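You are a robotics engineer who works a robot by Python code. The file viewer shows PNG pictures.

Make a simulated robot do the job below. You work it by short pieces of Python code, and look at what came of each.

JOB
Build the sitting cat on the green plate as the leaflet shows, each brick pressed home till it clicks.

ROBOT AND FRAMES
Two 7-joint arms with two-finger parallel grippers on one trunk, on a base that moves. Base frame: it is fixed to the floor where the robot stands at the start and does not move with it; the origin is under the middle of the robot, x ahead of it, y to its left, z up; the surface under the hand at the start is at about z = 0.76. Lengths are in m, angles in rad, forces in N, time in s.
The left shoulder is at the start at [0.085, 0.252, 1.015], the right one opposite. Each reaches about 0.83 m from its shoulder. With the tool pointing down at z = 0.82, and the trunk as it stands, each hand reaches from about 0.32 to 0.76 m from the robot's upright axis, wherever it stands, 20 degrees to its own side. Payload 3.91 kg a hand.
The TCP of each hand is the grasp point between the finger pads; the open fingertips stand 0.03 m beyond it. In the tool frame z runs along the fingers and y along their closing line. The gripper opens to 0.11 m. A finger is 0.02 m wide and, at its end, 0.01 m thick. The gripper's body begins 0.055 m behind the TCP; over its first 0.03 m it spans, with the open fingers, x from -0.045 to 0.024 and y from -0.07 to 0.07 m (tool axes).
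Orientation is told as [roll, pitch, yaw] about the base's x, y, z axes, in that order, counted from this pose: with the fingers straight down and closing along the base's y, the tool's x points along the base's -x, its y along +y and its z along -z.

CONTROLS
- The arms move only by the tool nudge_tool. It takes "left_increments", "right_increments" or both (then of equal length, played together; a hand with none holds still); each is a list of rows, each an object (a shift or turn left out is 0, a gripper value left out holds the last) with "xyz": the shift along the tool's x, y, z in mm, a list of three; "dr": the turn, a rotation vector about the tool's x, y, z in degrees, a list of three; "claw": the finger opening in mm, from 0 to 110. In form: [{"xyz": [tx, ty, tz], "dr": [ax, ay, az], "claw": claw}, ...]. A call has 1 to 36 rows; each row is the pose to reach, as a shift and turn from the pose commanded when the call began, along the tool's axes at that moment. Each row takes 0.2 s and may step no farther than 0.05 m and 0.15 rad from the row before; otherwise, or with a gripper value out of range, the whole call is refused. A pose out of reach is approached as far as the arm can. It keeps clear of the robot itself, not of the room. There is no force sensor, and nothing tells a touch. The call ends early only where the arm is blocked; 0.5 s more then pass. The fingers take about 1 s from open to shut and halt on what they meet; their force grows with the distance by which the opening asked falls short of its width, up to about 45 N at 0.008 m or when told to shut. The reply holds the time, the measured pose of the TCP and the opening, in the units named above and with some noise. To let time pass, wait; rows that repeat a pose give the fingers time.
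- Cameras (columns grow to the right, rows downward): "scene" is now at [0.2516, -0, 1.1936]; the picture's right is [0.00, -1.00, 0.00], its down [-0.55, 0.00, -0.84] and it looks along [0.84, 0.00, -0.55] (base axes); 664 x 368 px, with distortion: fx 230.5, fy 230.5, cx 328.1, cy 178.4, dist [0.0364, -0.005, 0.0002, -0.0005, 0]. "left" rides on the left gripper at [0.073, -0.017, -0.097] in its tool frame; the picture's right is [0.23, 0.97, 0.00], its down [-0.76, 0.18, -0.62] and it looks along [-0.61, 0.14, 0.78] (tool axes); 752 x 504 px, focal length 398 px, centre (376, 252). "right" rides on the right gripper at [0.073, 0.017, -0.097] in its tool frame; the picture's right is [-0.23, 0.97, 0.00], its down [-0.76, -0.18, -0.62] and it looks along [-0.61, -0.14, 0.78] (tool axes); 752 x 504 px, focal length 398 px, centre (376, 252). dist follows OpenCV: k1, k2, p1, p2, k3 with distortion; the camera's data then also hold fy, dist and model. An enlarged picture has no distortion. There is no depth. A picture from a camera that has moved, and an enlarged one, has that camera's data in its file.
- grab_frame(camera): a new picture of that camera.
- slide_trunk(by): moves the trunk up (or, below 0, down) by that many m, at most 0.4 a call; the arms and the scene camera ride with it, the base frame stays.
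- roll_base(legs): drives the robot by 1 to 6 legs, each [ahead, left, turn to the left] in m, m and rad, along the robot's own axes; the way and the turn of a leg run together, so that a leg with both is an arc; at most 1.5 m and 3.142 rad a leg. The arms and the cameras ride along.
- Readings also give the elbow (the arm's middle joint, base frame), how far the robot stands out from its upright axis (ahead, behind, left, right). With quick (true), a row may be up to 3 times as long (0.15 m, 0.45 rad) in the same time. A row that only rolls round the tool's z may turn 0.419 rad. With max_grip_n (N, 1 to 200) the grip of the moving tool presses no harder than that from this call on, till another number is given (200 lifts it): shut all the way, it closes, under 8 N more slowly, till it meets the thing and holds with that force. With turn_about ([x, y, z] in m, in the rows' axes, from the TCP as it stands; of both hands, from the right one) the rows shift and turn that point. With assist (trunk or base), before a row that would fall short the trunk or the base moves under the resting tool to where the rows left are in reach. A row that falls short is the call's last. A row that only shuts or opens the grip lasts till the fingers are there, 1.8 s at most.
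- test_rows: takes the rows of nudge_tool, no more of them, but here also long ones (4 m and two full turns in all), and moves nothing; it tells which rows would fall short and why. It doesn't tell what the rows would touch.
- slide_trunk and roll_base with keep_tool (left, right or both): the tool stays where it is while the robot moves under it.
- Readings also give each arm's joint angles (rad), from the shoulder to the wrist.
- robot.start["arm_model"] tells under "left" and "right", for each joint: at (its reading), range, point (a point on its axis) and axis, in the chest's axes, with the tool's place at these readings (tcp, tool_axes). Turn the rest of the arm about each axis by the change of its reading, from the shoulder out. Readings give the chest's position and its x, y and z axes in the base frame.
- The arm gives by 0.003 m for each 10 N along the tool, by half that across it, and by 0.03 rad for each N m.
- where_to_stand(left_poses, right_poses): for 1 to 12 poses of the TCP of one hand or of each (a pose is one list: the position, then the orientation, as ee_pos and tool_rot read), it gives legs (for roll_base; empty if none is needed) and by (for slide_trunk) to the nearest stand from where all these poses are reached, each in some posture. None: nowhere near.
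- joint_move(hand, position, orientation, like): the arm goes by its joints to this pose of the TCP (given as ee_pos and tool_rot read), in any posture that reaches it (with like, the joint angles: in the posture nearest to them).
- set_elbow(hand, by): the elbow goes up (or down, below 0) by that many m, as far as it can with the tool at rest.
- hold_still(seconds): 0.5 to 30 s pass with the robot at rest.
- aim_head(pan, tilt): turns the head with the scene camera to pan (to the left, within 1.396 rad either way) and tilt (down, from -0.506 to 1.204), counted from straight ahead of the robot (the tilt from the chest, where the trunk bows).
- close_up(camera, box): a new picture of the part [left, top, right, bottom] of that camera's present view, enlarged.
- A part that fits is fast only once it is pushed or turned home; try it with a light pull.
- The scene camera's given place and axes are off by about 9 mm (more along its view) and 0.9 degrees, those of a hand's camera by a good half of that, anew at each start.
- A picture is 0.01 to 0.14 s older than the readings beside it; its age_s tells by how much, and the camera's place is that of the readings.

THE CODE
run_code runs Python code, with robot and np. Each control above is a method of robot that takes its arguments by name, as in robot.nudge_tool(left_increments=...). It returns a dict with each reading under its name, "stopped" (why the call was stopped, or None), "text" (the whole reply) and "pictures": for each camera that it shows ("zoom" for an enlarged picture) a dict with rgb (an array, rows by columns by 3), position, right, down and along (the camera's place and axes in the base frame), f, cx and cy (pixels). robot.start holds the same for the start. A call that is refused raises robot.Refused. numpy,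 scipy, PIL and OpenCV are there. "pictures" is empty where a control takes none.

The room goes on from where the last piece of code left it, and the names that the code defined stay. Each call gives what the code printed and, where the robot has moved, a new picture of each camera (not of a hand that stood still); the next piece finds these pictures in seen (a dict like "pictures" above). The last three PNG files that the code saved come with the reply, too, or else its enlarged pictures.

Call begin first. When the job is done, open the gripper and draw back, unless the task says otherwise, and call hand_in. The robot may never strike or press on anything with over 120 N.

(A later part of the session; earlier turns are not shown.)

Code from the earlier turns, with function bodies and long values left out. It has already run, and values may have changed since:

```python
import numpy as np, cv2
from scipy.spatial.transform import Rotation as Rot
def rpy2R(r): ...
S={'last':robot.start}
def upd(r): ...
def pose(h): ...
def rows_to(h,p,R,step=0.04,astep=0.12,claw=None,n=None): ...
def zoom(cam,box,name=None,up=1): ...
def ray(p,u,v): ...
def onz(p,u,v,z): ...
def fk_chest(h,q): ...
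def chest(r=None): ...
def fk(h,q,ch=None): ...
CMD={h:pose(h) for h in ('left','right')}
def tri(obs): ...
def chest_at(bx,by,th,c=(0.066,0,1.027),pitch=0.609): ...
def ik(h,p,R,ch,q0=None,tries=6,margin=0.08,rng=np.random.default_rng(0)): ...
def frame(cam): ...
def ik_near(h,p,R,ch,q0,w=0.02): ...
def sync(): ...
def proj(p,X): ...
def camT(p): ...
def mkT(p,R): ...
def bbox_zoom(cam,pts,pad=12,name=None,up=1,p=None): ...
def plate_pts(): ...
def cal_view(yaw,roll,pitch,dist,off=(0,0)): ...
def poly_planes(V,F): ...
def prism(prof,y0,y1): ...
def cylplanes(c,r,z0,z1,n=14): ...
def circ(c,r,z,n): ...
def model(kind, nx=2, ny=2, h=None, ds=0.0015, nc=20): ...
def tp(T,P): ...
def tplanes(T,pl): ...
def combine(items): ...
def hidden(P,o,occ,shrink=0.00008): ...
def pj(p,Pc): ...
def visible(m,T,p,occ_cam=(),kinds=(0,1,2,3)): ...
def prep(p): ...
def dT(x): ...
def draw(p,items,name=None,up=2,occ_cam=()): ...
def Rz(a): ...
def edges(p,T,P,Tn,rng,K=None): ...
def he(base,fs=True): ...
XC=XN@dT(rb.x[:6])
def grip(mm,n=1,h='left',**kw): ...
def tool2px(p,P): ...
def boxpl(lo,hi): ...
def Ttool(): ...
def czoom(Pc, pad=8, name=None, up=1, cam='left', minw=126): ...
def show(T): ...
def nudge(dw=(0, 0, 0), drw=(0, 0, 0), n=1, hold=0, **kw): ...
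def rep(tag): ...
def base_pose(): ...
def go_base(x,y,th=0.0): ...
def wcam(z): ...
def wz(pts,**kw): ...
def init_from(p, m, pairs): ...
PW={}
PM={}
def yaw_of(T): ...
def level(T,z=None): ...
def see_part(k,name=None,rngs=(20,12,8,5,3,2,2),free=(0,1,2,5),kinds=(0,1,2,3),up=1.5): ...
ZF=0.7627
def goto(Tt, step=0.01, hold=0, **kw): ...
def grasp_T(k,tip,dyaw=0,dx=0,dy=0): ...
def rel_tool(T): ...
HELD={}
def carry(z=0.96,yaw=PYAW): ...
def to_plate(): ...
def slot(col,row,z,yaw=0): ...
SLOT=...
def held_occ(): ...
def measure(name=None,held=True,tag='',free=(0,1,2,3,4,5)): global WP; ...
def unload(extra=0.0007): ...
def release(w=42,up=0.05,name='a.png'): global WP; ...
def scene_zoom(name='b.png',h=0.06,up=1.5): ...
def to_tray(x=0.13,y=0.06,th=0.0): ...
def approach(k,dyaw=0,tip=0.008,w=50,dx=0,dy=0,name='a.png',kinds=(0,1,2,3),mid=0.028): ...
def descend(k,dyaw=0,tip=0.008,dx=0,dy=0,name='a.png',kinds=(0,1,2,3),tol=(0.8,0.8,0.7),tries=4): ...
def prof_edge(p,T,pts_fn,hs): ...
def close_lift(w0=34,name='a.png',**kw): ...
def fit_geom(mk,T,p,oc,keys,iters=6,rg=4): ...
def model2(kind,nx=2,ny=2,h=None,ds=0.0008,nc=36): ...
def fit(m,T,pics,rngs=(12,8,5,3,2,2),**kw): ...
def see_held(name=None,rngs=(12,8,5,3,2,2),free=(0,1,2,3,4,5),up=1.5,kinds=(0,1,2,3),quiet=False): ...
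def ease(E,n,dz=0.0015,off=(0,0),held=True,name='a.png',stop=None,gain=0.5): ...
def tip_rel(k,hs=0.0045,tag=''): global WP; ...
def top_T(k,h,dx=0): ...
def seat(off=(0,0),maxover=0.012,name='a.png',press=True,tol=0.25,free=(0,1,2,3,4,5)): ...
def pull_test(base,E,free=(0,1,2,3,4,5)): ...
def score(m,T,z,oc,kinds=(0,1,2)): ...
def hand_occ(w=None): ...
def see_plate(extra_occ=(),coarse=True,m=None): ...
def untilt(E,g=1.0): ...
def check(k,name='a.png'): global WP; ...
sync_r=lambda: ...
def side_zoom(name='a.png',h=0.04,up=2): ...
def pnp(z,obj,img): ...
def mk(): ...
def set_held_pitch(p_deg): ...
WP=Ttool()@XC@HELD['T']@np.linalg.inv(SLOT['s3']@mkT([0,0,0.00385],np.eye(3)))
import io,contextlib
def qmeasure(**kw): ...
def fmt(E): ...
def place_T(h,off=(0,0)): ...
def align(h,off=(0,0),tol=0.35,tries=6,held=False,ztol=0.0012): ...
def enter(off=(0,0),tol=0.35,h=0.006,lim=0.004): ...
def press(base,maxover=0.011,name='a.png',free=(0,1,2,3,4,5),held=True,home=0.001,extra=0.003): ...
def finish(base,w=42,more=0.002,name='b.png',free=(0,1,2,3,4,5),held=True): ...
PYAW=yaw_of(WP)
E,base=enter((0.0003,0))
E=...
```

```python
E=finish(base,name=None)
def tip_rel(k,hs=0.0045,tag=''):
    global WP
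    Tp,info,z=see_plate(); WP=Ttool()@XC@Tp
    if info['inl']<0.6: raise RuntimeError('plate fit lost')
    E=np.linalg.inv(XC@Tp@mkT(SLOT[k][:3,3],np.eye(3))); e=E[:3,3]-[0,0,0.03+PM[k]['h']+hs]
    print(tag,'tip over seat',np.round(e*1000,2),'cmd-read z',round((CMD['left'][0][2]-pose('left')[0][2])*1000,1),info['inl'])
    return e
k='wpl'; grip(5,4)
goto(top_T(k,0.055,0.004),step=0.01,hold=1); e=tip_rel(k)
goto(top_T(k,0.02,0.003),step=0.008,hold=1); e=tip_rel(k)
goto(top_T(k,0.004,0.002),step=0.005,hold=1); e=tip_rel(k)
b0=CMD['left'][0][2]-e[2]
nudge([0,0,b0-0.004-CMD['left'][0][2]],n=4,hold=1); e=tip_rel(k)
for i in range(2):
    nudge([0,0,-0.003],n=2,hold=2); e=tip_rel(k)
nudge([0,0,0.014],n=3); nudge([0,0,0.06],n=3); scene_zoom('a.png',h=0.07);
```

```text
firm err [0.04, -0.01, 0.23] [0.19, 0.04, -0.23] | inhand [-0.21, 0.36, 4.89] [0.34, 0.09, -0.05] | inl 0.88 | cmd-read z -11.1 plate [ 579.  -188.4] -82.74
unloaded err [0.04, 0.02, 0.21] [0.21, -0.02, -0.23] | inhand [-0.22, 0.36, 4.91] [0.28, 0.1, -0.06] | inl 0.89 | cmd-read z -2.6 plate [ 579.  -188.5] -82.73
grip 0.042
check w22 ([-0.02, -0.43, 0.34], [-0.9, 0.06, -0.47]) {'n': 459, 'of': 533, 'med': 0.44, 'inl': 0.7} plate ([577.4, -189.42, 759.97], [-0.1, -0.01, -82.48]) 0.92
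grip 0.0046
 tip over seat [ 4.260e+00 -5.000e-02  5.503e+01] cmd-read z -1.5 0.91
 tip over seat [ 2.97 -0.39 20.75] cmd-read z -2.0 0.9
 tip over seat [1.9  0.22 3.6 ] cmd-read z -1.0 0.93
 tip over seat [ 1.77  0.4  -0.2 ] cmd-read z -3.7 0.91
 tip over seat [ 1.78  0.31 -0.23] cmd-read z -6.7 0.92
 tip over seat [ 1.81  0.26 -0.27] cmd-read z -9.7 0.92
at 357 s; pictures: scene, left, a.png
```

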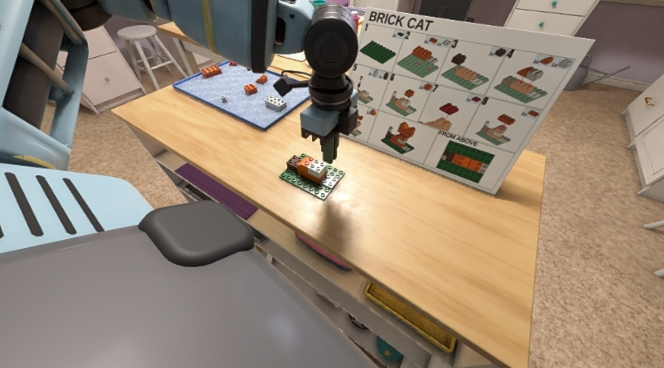

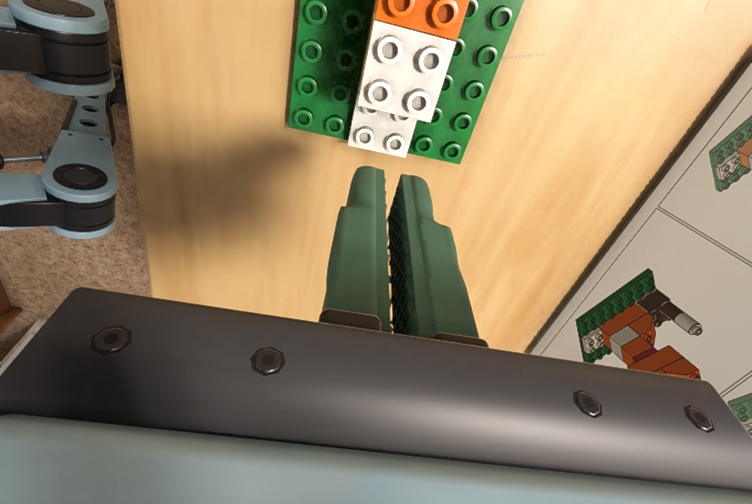

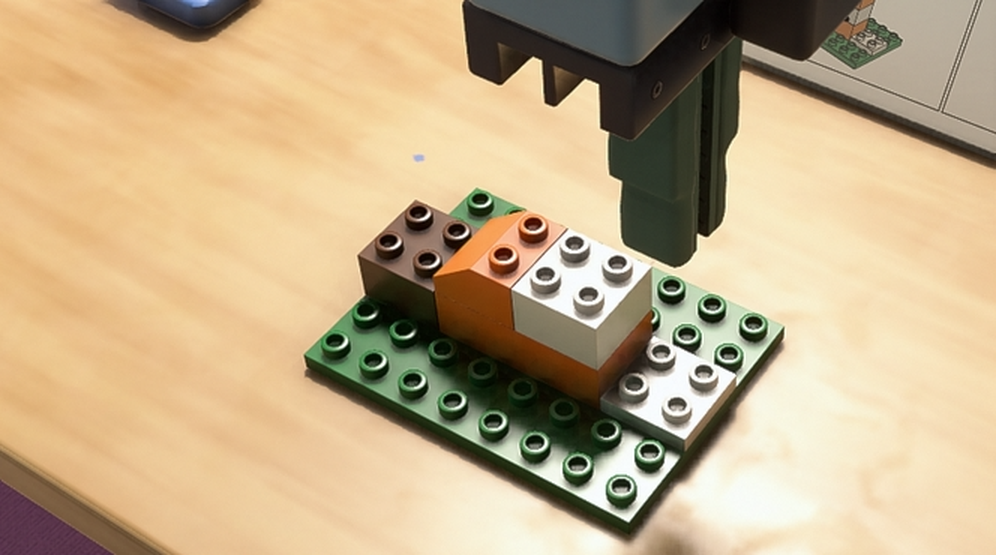

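```python
to_tray(0.145,0.06)
PW['brr']=mkT([0.8315,0.378,ZF],Rz(0.05))
rows=rows_to('left',[0.8315,0.378,0.92],rpy2R([0,0,0.05]))
p0,R0c=CMD['left']
last=dict(rows[-1]); d=R0c.T@(np.array([0.8315,0.378,0.80])-p0); last['xyz']=[float(x) for x in d*1000]
print(robot.test_rows(left_increments=rows+[last])['text'])
```

```text
left at [ 0.5853 -0.2382  0.9313] rpy [0.0, 0.004, -1.441] err mm [1.  1.6 1.3] grip 0.0046
left at [ 0.5554 -0.2111  0.9594] rpy [0.009, -0.003, -1.48] err mm [-0.4  1.  -0.6] grip 0.0046
base [0.142, 0.0742, 0.01] hand [0.5904, 0.3841, 0.9592] [0.006, -0.003, -1.473] t 364.4
left hand would fall short: row 12, 13, 14 (row 12: joint 2 at its end (1 is at the shoulder); short by 0.013 m and 0.087 rad; another posture of the arm reaches the last pose; with assist the robot looks for a place from which the rows are in reach)
at 366 s; pictures: scene, right, left
```

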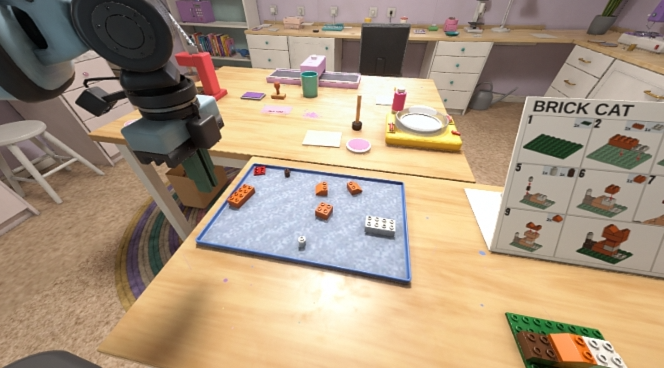

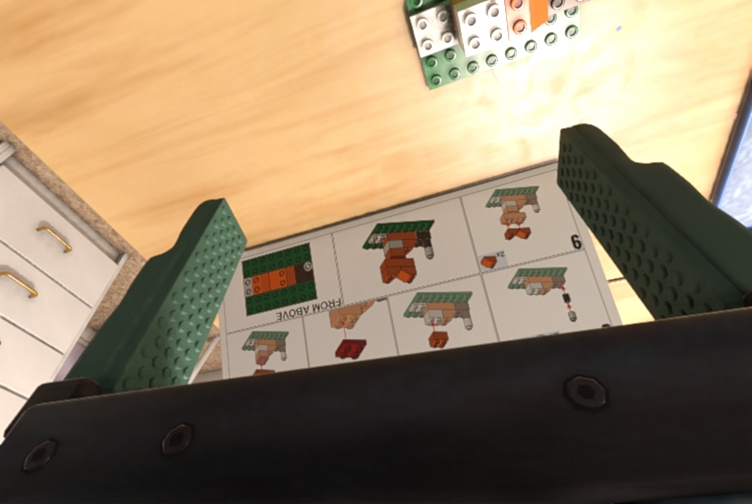

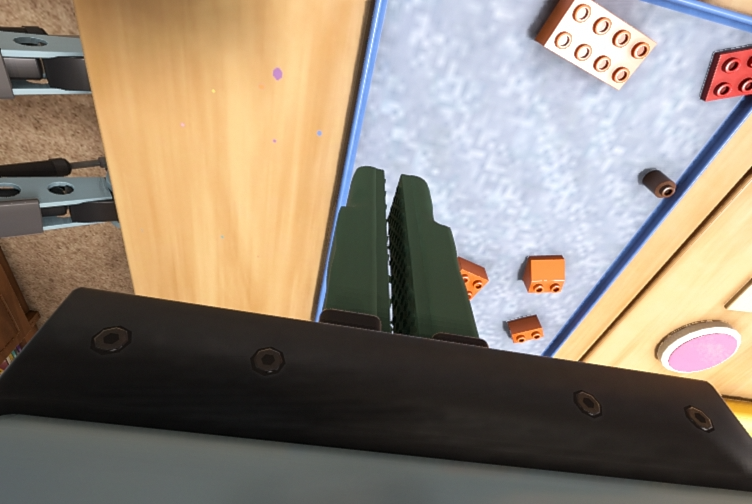

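```python
go_base(0.13,0.06,-0.25)
def reach_test(p,yaw,zlow=0.795):
    rows=rows_to('left',[p[0],p[1],0.92],rpy2R([0,0,yaw])); p0,R0c=CMD['left']
    last=dict(rows[-1]); d=R0c.T@(np.array([p[0],p[1],zlow])-p0); last['xyz']=[float(x) for x in d*1000]
    t=robot.test_rows(left_increments=rows+[last])['text']; print(t); return t.startswith('every')
if reach_test([0.8315,0.378],0.05):
    upd(robot.aim_head(pan=0.5,tilt=0.7))
    T=approach('brr',w=36,mid=0.03); print(S['last']['left_joint angles'])
```

```text
base [0.1312, 0.0602, -0.252] hand [0.6425, 0.2475, 0.9595] [0.007, -0.003, -1.732] t 367.3
every row is in reach
left at [0.8297 0.3771 0.9189] rpy [-0.003, 0.002, 0.054] err mm [-1.8 -0.9 -1.1] grip 0.0356
brr ([832.5, 378.42, 762.7], [0.0, 0.0, 2.86]) {'n': 133, 'of': 173, 'med': 1.0, 'inl': 0.39}
brr ([831.74, 378.67, 764.55], [0.0, 0.0, 2.86]) {'n': 143, 'of': 173, 'med': 0.49, 'inl': 0.6}
([1.58, 0.35, 28.85], [0.63, 0.29, -0.4])
[-0.471, 2.309, 0.665, 1.18, 2.089, -1.244, 0.403]
at 374 s; pictures: scene, right, left, a.png
```

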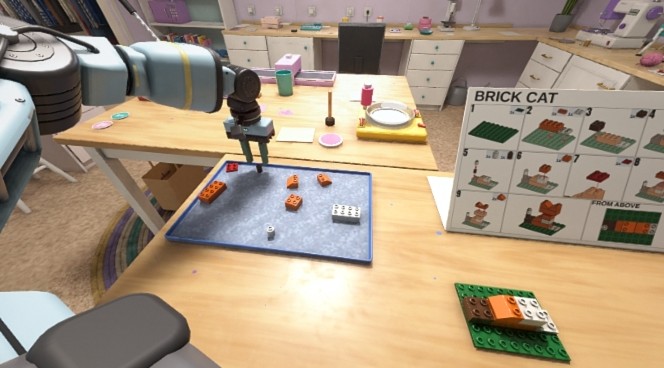

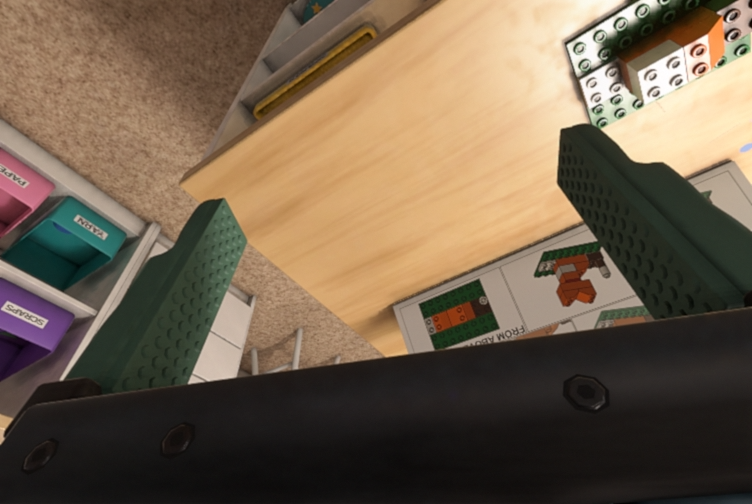

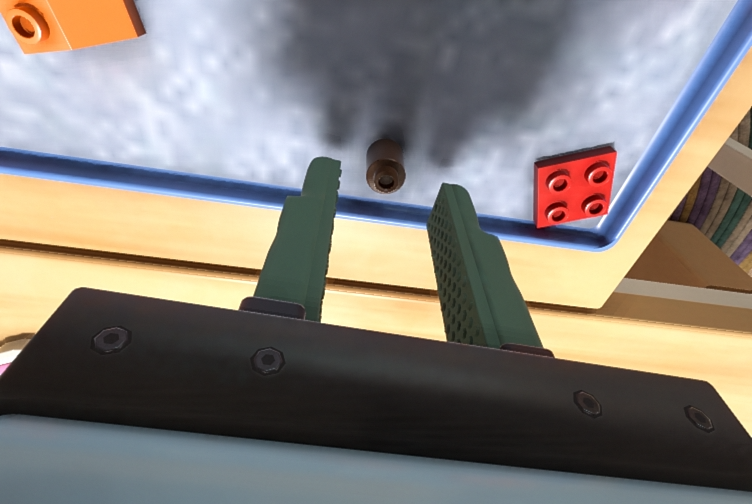

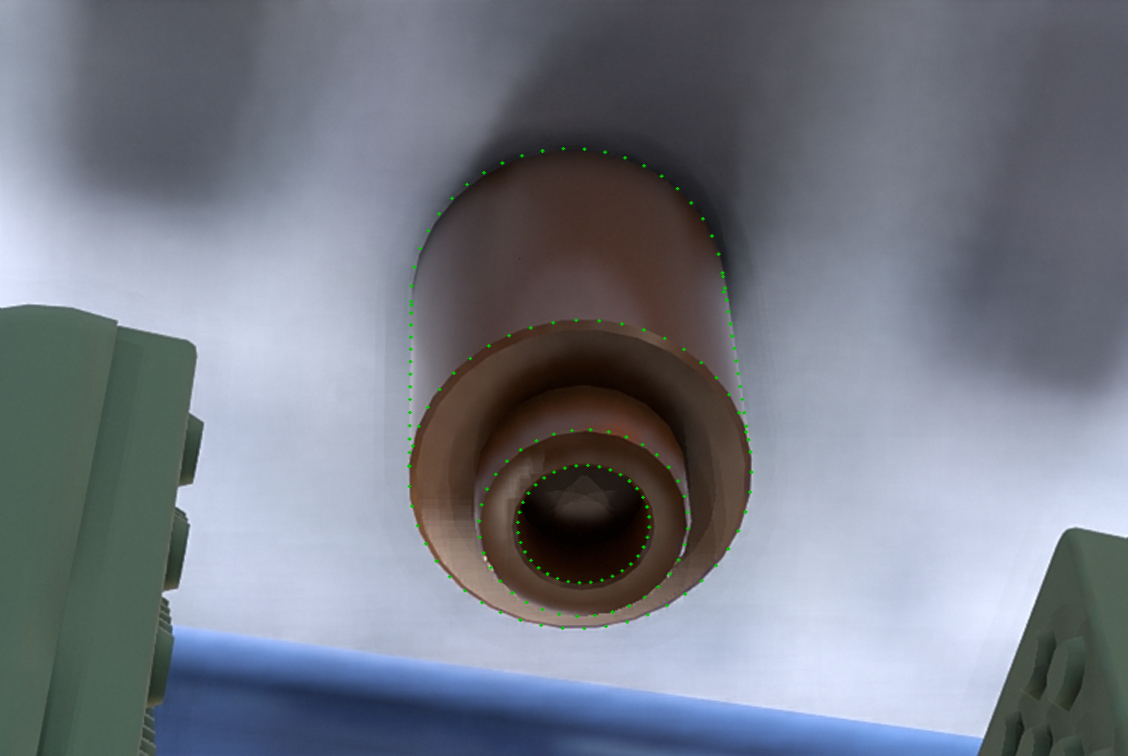

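```python
see_part('red',rngs=(20,12,8,5,3,2,2))
grip(28,3)
T=descend('brr',tip=0.0075,tol=(0.9,0.9,0.9),tries=3,name=None)
close_lift(w0=18,name='a.png')
see_held(free=(0,1,2))
```

```text
red ([819.37, 460.79, 764.45], [0.0, 0.0, 28.9]) {'n': 209, 'of': 546, 'med': 0.62, 'inl': 0.27}
grip 0.0276
brr ([831.27, 377.11, 764.12], [0.0, 0.0, 2.86]) {'n': 153, 'of': 173, 'med': 0.64, 'inl': 0.68}
([-0.03, 0.8, 11.58], [-0.34, -0.46, 0.11])
brr ([831.3, 378.1, 763.64], [0.0, 0.0, 2.86]) {'n': 147, 'of': 172, 'med': 0.52, 'inl': 0.69}
([0.38, -0.52, 6.86], [0.06, 0.34, 0.17])
grip 0.0174
grip 0.0141
held brr ([1.11, 0.53, 6.46], [-0.17, 0.55, 0.17]) {'n': 99, 'of': 113, 'med': 0.43, 'inl': 0.76}
held brr ([1.2, 0.56, 6.37], [-0.2, 0.67, 0.17]) {'n': 100, 'of': 127, 'med': 0.44, 'inl': 0.67}
width 0.0145
held brr ([1.2, 0.56, 6.37], [-0.2, 0.67, 0.17]) {'n': 102, 'of': 127, 'med': 0.42, 'inl': 0.66}
at 380 s; pictures: scene, left, a.png
```

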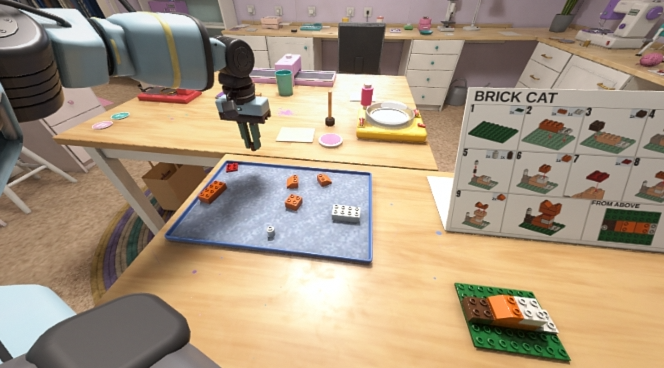

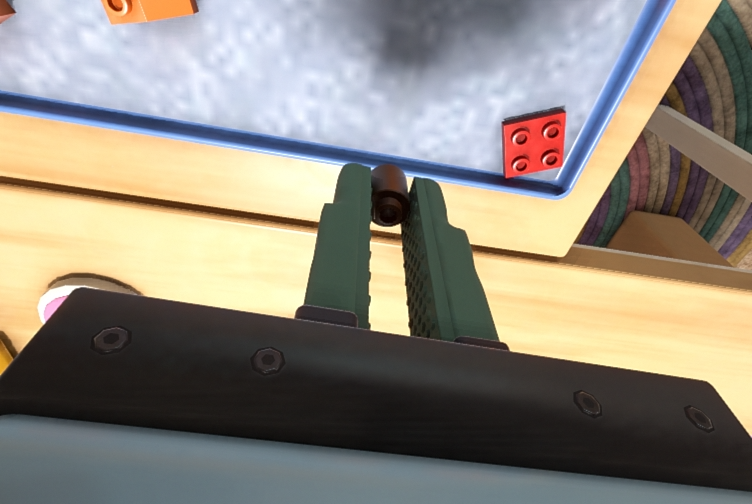

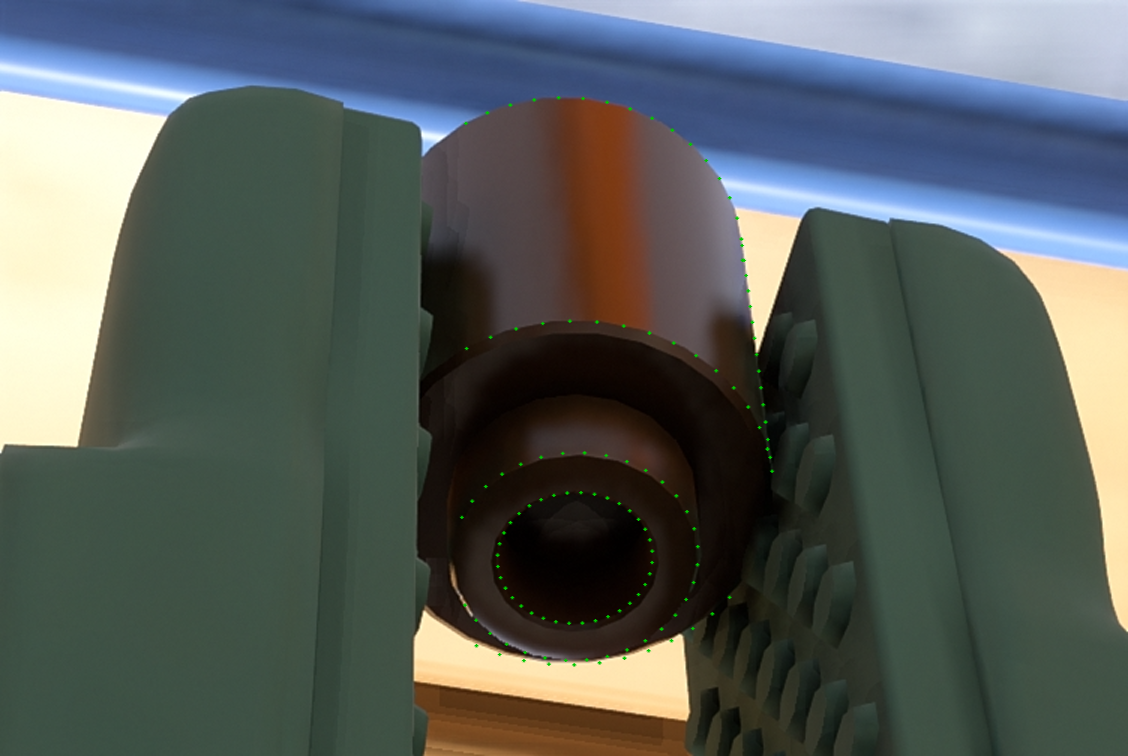

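```python
def set_depth(tip_mm):
    T=HELD['T'].copy(); u=T[:3,3]+T[:3,2]*0.012; u/=np.linalg.norm(u)
    for _ in range(3):
        cur=rel_tool(T)[0][2]; T[:3,3]+=u*(tip_mm-cur)/1000/0.86
    HELD['T']=T; print('in hand now',rel_tool(T))
set_depth(7.0)
def to_plate():
    b=base_pose(); carry(yaw=PYAW+b[2])
    if abs(b[2])>0.1: go_base(0.125,b[1]-0.03,0.0)
    go_base(0.11,-0.52,0.0); upd(robot.aim_head(pan=0.7,tilt=0.85))
to_plate()
goto(place_T(0.05),step=0.03,hold=1); E=measure(held=False)
E=align(0.016,tol=0.9,tries=2)
E,base=enter((0.0,0),lim=0.003)
measure('a.png',held=False);
```

```text
in hand now ([0.85, 0.46, 7.0], [-0.2, 0.67, 0.17])
left at [0.8312 0.3781 0.9284] rpy [0.001, 0.006, 0.053] err mm [-2.5 -0.2 -1.6] grip 0.0145
left at [0.6409 0.2473 0.9599] rpy [-0.003, 0.0, -1.697] err mm [-2.9 -2.  -0.1] grip 0.0145
base [0.1286, 0.0307, 0.0] hand [0.5766, 0.3389, 0.9592] [-0.006, 0.0, -1.444] t 386.0
base [0.1118, -0.5182, 0.013] hand [0.5591, -0.2107, 0.9593] [-0.006, 0.002, -1.437] t 391.1
 err [0.53, 0.47, 48.59] [0.08, 0.05, 0.0] | inhand [0.85, 0.45, 7.0] [-0.2, 0.67, 0.06] | inl 0.92 | cmd-read z -0.2 plate [ 578.1 -190.9] -82.28
align (-0.56 0.11 15.45|0.0 0.1 0.0)
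align (-0.77 -0.90 6.24|0.1 0.1 0.0) (-0.03 -0.30 6.21|0.1 0.0 0.0)
enter (-0.13 -0.41 5.21|0.1 0.1 0.0)o-0.0 (-0.07 -0.35 5.18|0.1 0.0 0.0)o0.6 (0.33 0.03 3.40|0.1 0.0 0.0)o-0.1
 err [0.34, 0.01, 3.38] [0.07, 0.04, 0.0] | inhand [0.85, 0.46, 7.0] [-0.2, 0.67, 0.44] | inl 0.91 | cmd-read z -1.3 plate [ 578.1 -189.7] -82.54
at 398 s; pictures: scene, right, left, a.png
```

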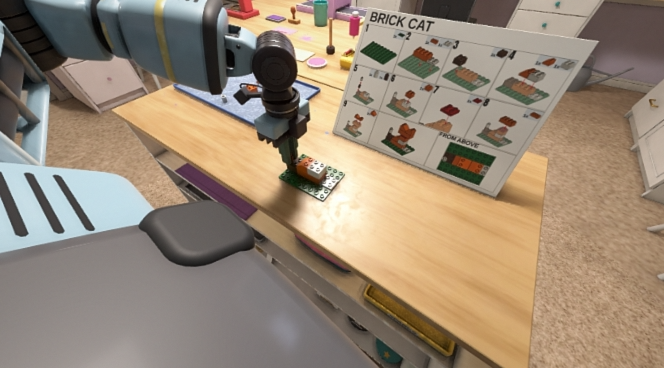

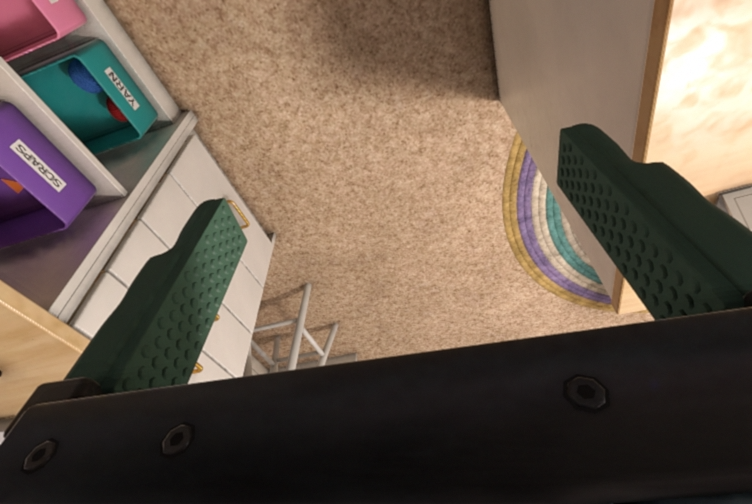

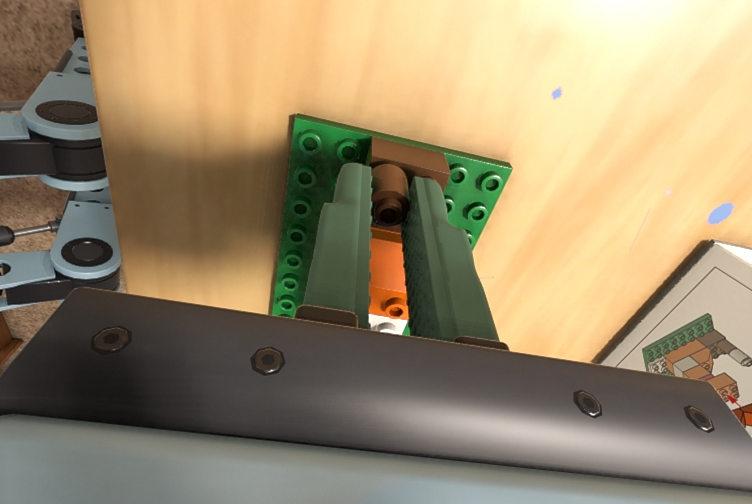

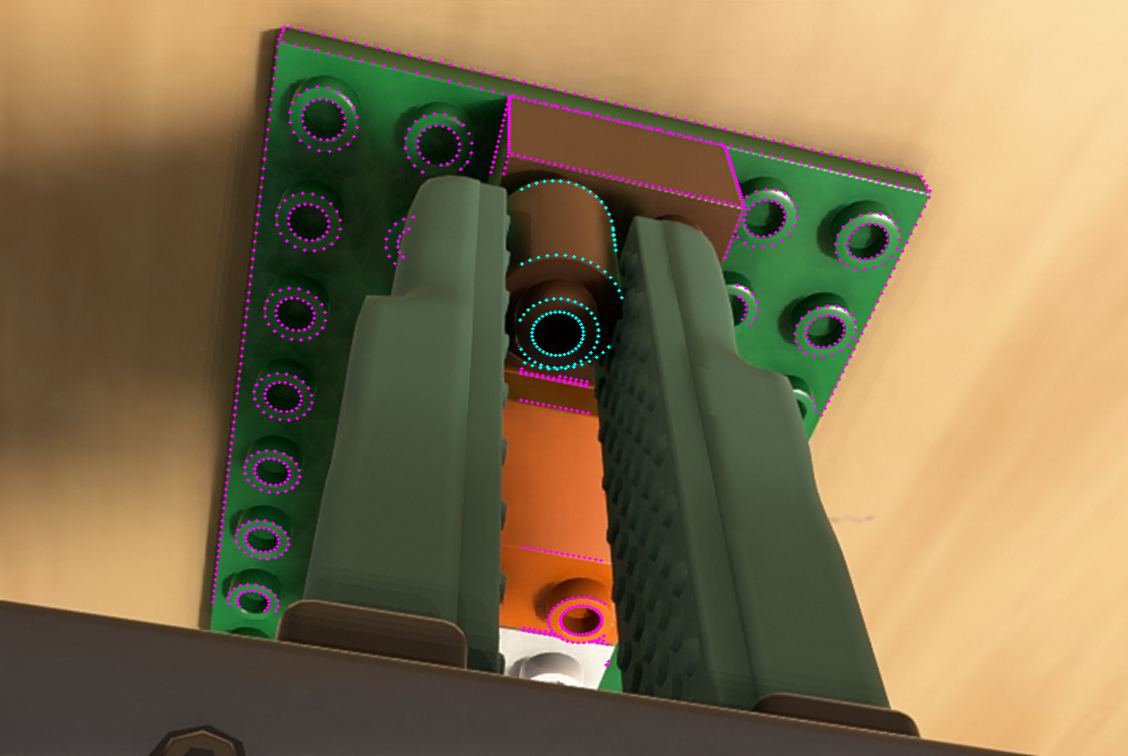

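```python
E=press(base,maxover=0.007,held=False,home=0.0007,extra=0.004)
see_held(free=(0,1,2)); set_depth(7.0)
```

```text
press (0.32 0.03 2.72|0.2 0.1 0.0)o0.7 (0.36 0.05 1.45|0.1 0.1 0.0)o0.9 (0.35 0.07 -0.13|0.1 0.1 0.0)o0.8
end err [0.36, 0.12, -0.18] [0.27, 0.1, 0.0] | inhand [0.85, 0.46, 7.0] [-0.2, 0.67, 0.37] | inl 0.89 | cmd-read z -5.7 plate [ 578.3 -189.7] -82.59
held brr ([1.28, 0.57, 6.27], [-0.2, 0.67, 0.37]) {'n': 111, 'of': 127, 'med': 0.52, 'inl': 0.69}
in hand now ([0.88, 0.45, 7.0], [-0.2, 0.67, 0.37])
at 401 s; pictures: scene, left, a.png
```

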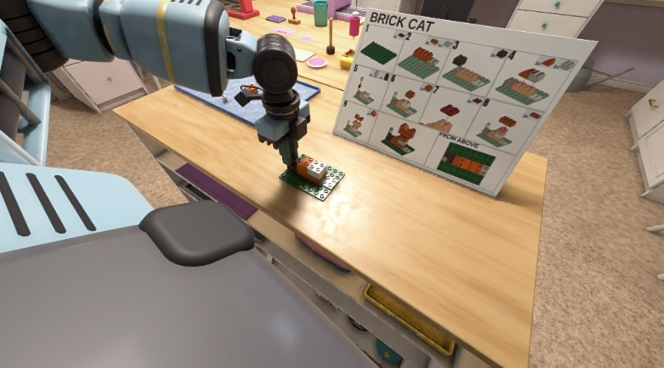

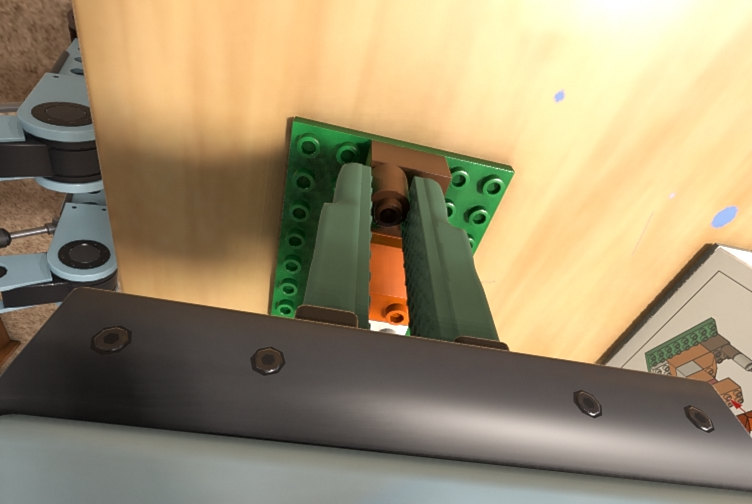

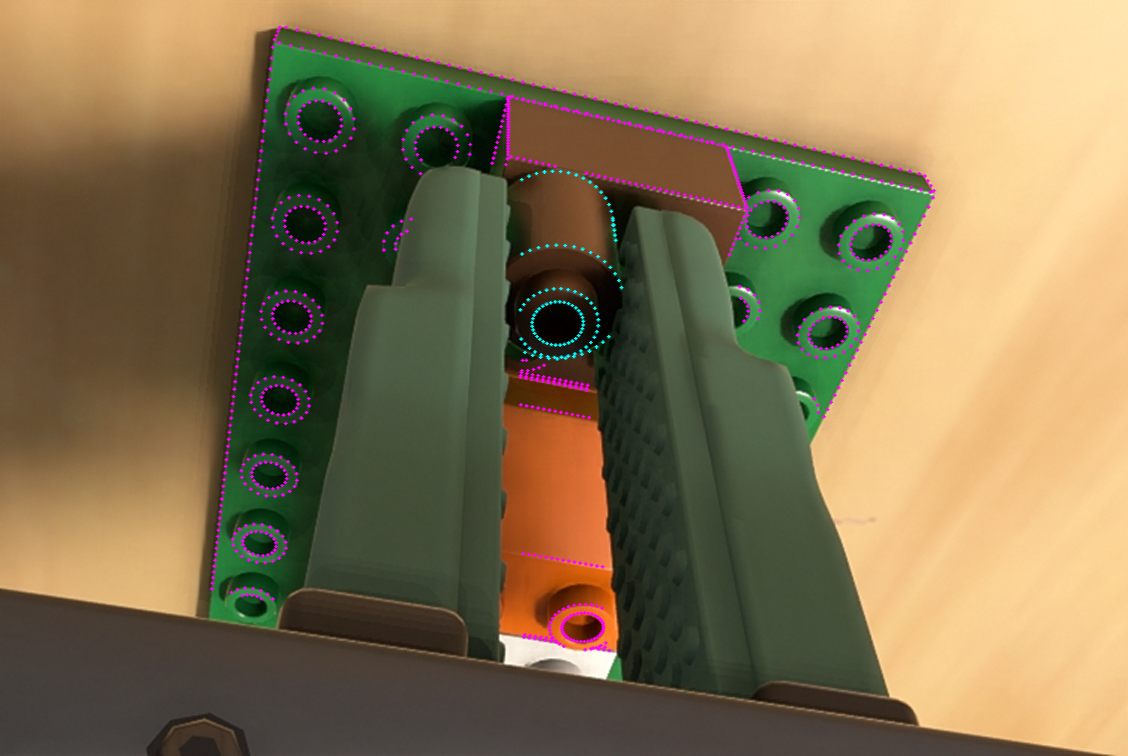

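```python
E=finish(base,w=27,more=0.002,held=False,name='b.png')
to_tray(0.13,-0.04)
PW['wr']=mkT([0.6335,0.2505,ZF],Rz(PYAW))
T=approach('wr',w=30,mid=0.03)
```

```text
firm err [0.34, 0.11, -0.2] [0.53, 0.06, 0.0] | inhand [0.88, 0.45, 7.0] [-0.2, 0.67, 0.36] | inl 0.92 | cmd-read z -7.6 plate [ 578.1 -189.9] -82.7
unloaded err [0.35, 0.12, -0.23] [0.23, -0.08, -0.0] | inhand [0.88, 0.45, 7.0] [-0.2, 0.67, 0.35] | inl 0.92 | cmd-read z -1.7 plate [ 577.9 -189.9] -82.68
grip 0.0272
check brr ([-0.2, -0.1, 1.09], [0.0, 0.0, -0.0]) {'n': 159, 'of': 172, 'med': 0.39, 'inl': 0.83} plate ([578.09, -189.09, 760.82], [-0.02, -0.07, -82.6]) 0.92
left at [ 0.5636 -0.1355  0.9311] rpy [-0.001, 0.01, -1.436] err mm [0.7 2.3 1.1] grip 0.0272
left at [ 0.5587 -0.2024  0.9585] rpy [0.002, 0.005, -1.483] err mm [-0.6  2.  -1.5] grip 0.0272
base [0.1318, -0.0456, 0.006] hand [0.5766, 0.2712, 0.959] [0.002, 0.003, -1.485] t 411.9
left at [0.6332 0.2536 0.9189] rpy [-0.004, 0.004, -1.445] err mm [-0.3  3.1 -1.1] grip 0.0302
wr ([633.5, 248.81, 762.7], [0.0, 0.0, -82.81]) {'n': 144, 'of': 173, 'med': 0.91, 'inl': 0.49}
wr ([633.51, 250.26, 764.85], [0.0, 0.0, -82.81]) {'n': 154, 'of': 173, 'med': 0.54, 'inl': 0.66}
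([0.48, 0.13, 29.65], [0.06, 0.23, 0.13])
at 416 s; pictures: scene, right, left, b.png, a.png
```

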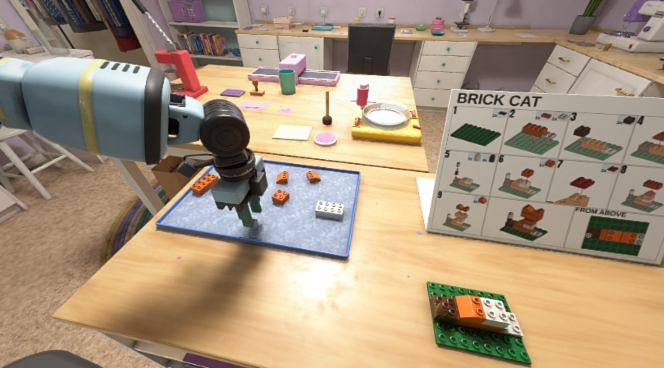

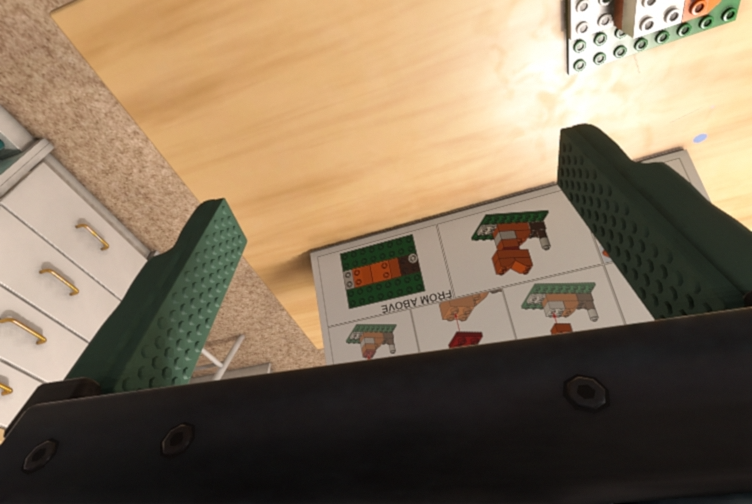

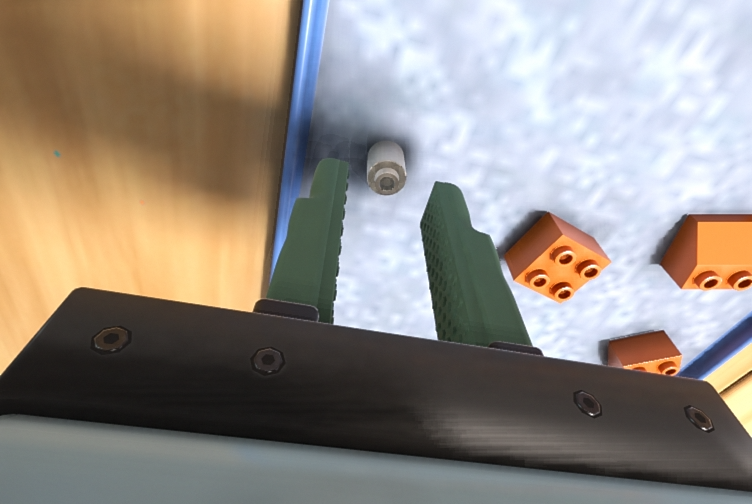

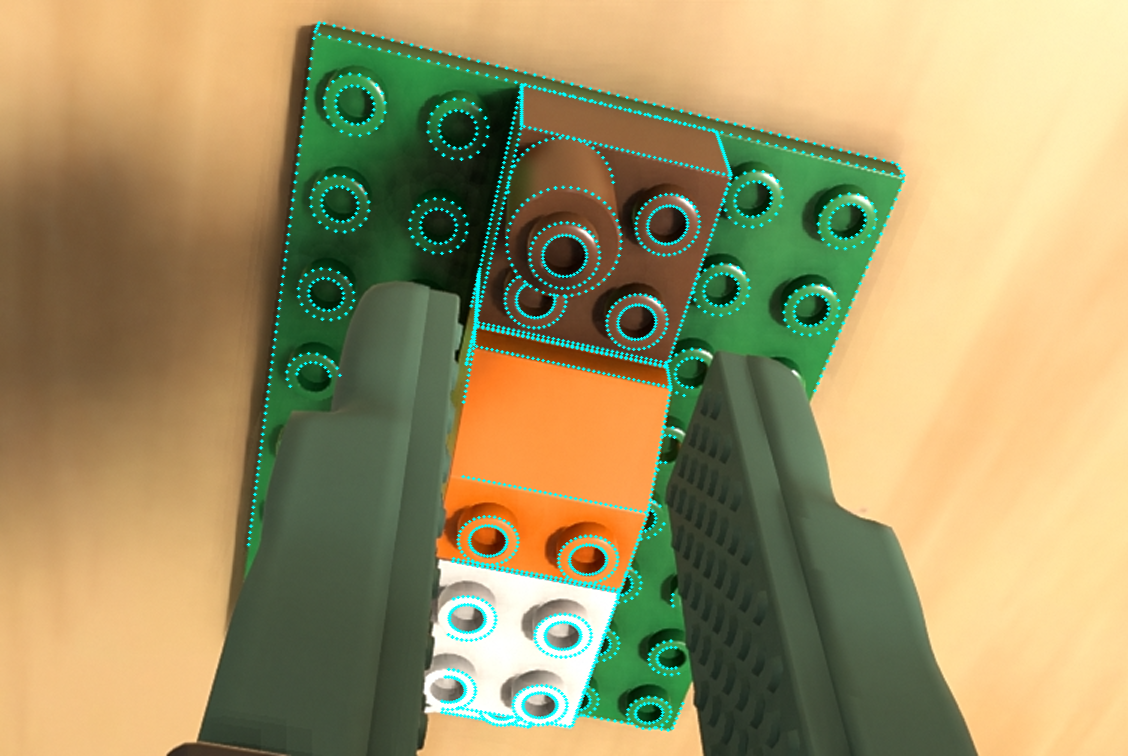

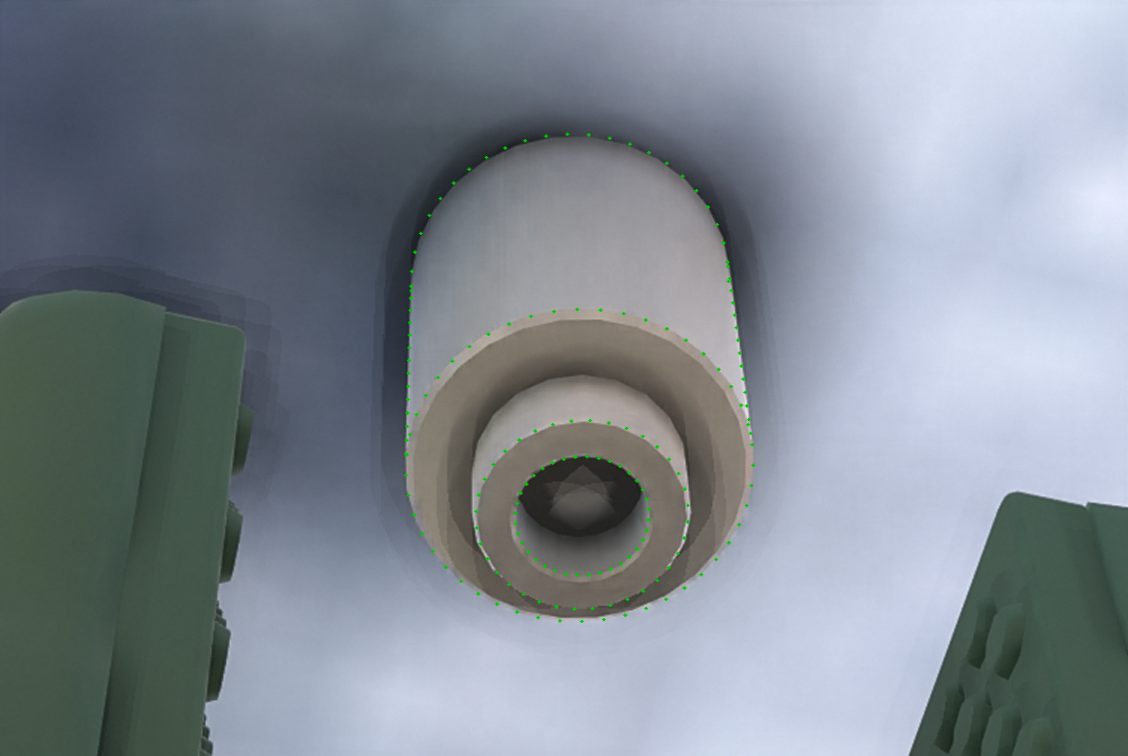

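```python
grip(26,3)
T=descend('wr',tip=0.005,tol=(0.9,0.9,1.0),tries=3,name=None); pre=rel_tool(T)
close_lift(w0=18,name='b.png')
to_plate()
goto(place_T(0.04),step=0.03,hold=1); E=measure(held=False)
E=align(0.014,tol=0.9,tries=2)
E,base=enter((0.0,0),lim=0.003)
measure('a.png',held=False);
```

```text
grip 0.026
wr ([633.02, 250.17, 762.72], [0.0, 0.0, -82.81]) {'n': 135, 'of': 173, 'med': 0.74, 'inl': 0.54}
([-0.93, 0.81, 9.18], [0.06, 0.17, 0.13])
wr ([631.75, 249.82, 764.41], [0.0, 0.0, -82.81]) {'n': 136, 'of': 173, 'med': 0.66, 'inl': 0.55}
([1.01, -0.17, 4.49], [0.06, 0.06, 0.13])
wr ([631.46, 250.57, 764.58], [0.0, 0.0, -82.81]) {'n': 134, 'of': 173, 'med': 0.67, 'inl': 0.54}
([-0.38, -0.42, 5.62], [0.11, -0.4, 0.07])
grip 0.0183
grip 0.0144
held wr ([-2.89, -0.19, 7.37], [0.28, -2.15, 0.07]) {'n': 58, 'of': 109, 'med': 0.52, 'inl': 0.42}
held wr ([-0.75, 0.22, 5.46], [0.23, -0.11, 0.07]) {'n': 80, 'of': 113, 'med': 0.54, 'inl': 0.5}
width 0.0144
left at [0.6332 0.2503 0.9305] rpy [0.002, -0.007, -1.444] err mm [1.1 1.1 0.5] grip 0.0144
left at [0.5786 0.2701 0.959 ] rpy [-0.002, 0.0, -1.433] err mm [-1.1  2.5 -1. ] grip 0.0144
base [0.111, -0.5173, 0.005] hand [0.5594, -0.2035, 0.9591] [-0.002, -0.001, -1.439] t 429.0
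 err [0.18, 1.64, 42.38] [-0.01, 0.25, -0.0] | inhand [-0.75, 0.22, 5.46] [0.23, -0.11, -0.02] | inl 0.94 | cmd-read z -1.5 plate [ 577.7 -190. ] -82.65
align (-0.59 -0.37 13.42|-0.0 0.2 -0.0)
align (0.53 -0.06 5.86|-0.0 0.2 -0.0) (0.36 -0.04 6.02|0.0 0.2 0.0) (0.32 -0.05 6.08|0.0 0.2 0.0)
enter (0.30 -0.05 5.02|-0.0 0.2 -0.0)o-0.0 (-0.62 -0.66 3.83|-0.0 0.2 -0.0)o-0.2 (-0.50 -0.64 3.81|0.1 0.2 0.0)o0.8 (-0.49 -0.63 3.79|0.1 0.2 0.0)o1.7 (-0.49 -0.64 3.79|0.1 0.2 0.0)o2.7 (-0.47 -0.65 3.80|0.1 0.2 0.0)o3.7
 err [-0.47, -0.65, 3.79] [0.14, 0.25, 0.0] | inhand [-0.75, 0.22, 5.46] [0.23, -0.11, -0.02] | inl 0.92 | cmd-read z -5.3 plate [ 578.3 -189.3] -82.55
at 438 s; pictures: scene, right, left, b.png, a.png
```

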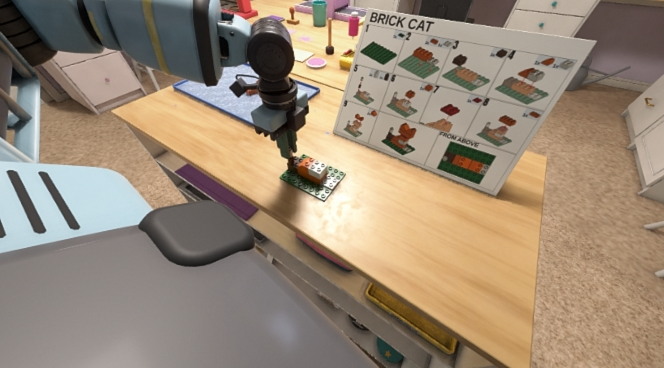

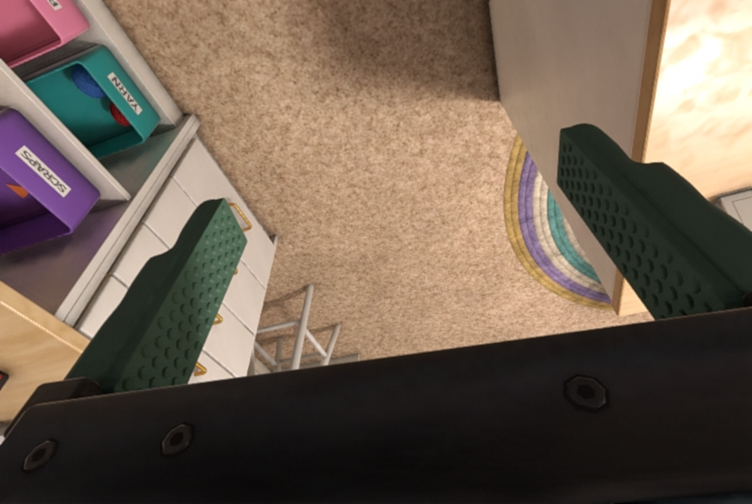

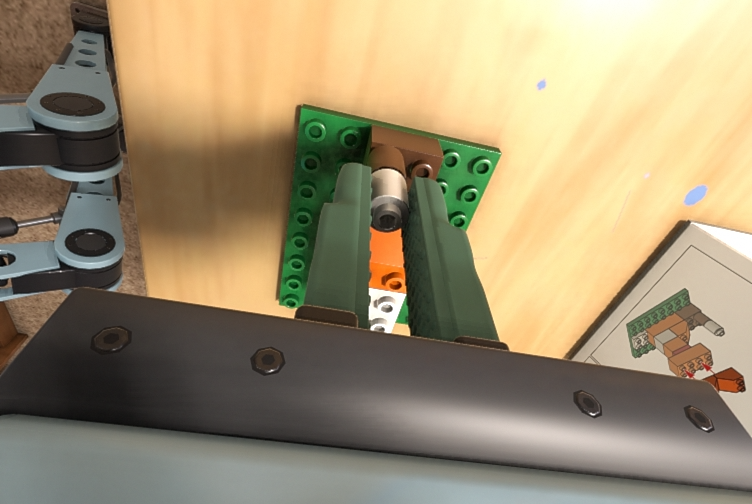

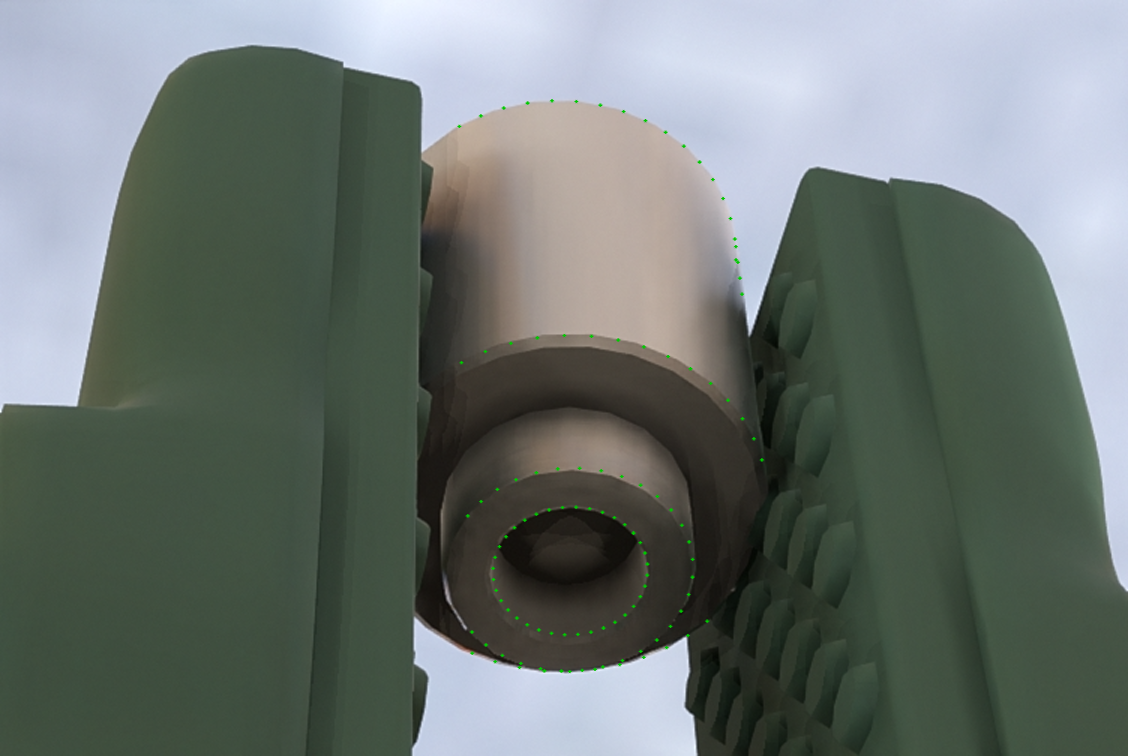

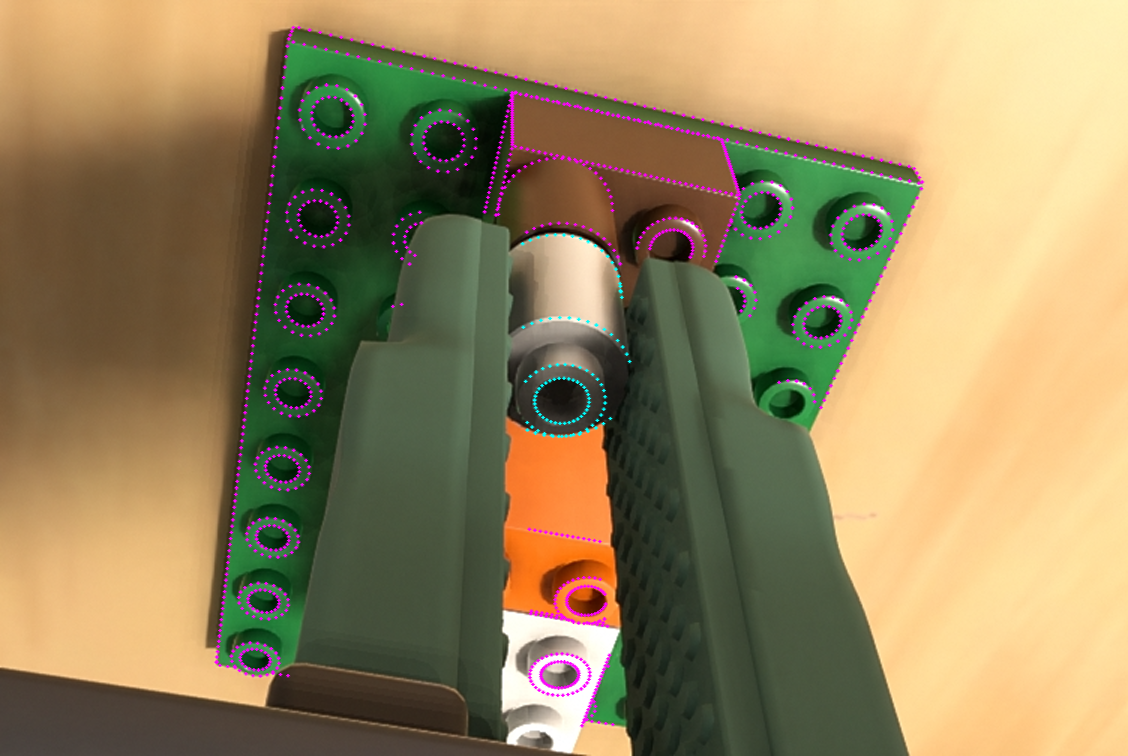

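```python
set_depth(4.75); E=measure(held=False)
nudge([0,0,0.0055],n=2,hold=1); E=measure(held=False)
E,base=enter((0.0,0.0),lim=0.003,tol=0.3)
measure('a.png',held=False);
```

```text
in hand now ([-0.32, 0.35, 4.75], [0.23, -0.11, -0.02])
 err [-0.89, -0.78, 4.51] [0.14, 0.25, 0.0] | inhand [-0.32, 0.35, 4.75] [0.23, -0.11, -0.01] | inl 0.92 | cmd-read z -5.3 plate [ 578.3 -189.3] -82.55
 err [-0.89, -0.83, 5.25] [-0.04, 0.21, -0.0] | inhand [-0.32, 0.35, 4.75] [0.23, -0.11, -0.01] | inl 0.92 | cmd-read z 0.8 plate [ 576.8 -189.3] -82.61
align (-0.52 0.53 5.55|-0.0 0.2 -0.0) (0.08 -0.39 6.70|0.0 0.2 0.0) (-0.01 -0.37 6.59|0.0 0.2 0.0) (-0.01 -0.38 6.53|0.0 0.2 0.0) (0.89 0.25 5.47|-0.0 0.2 -0.0) (-0.07 -0.38 5.54|0.0 0.2 0.0)
enter (-0.55 0.43 4.54|-0.0 0.2 -0.0)o-0.0 (-0.54 0.45 4.54|0.0 0.2 0.0)o1.0 (-0.38 0.49 4.52|0.0 0.3 0.0)o2.0 (-0.33 0.53 4.54|-0.0 0.3 -0.0)o3.0
 err [-0.33, 0.55, 4.54] [-0.04, 0.3, -0.0] | inhand [-0.32, 0.35, 4.75] [0.23, -0.11, -0.01] | inl 0.92 | cmd-read z -4.1 plate [ 577.3 -189.3] -82.61
at 444 s; pictures: scene, a.png
```

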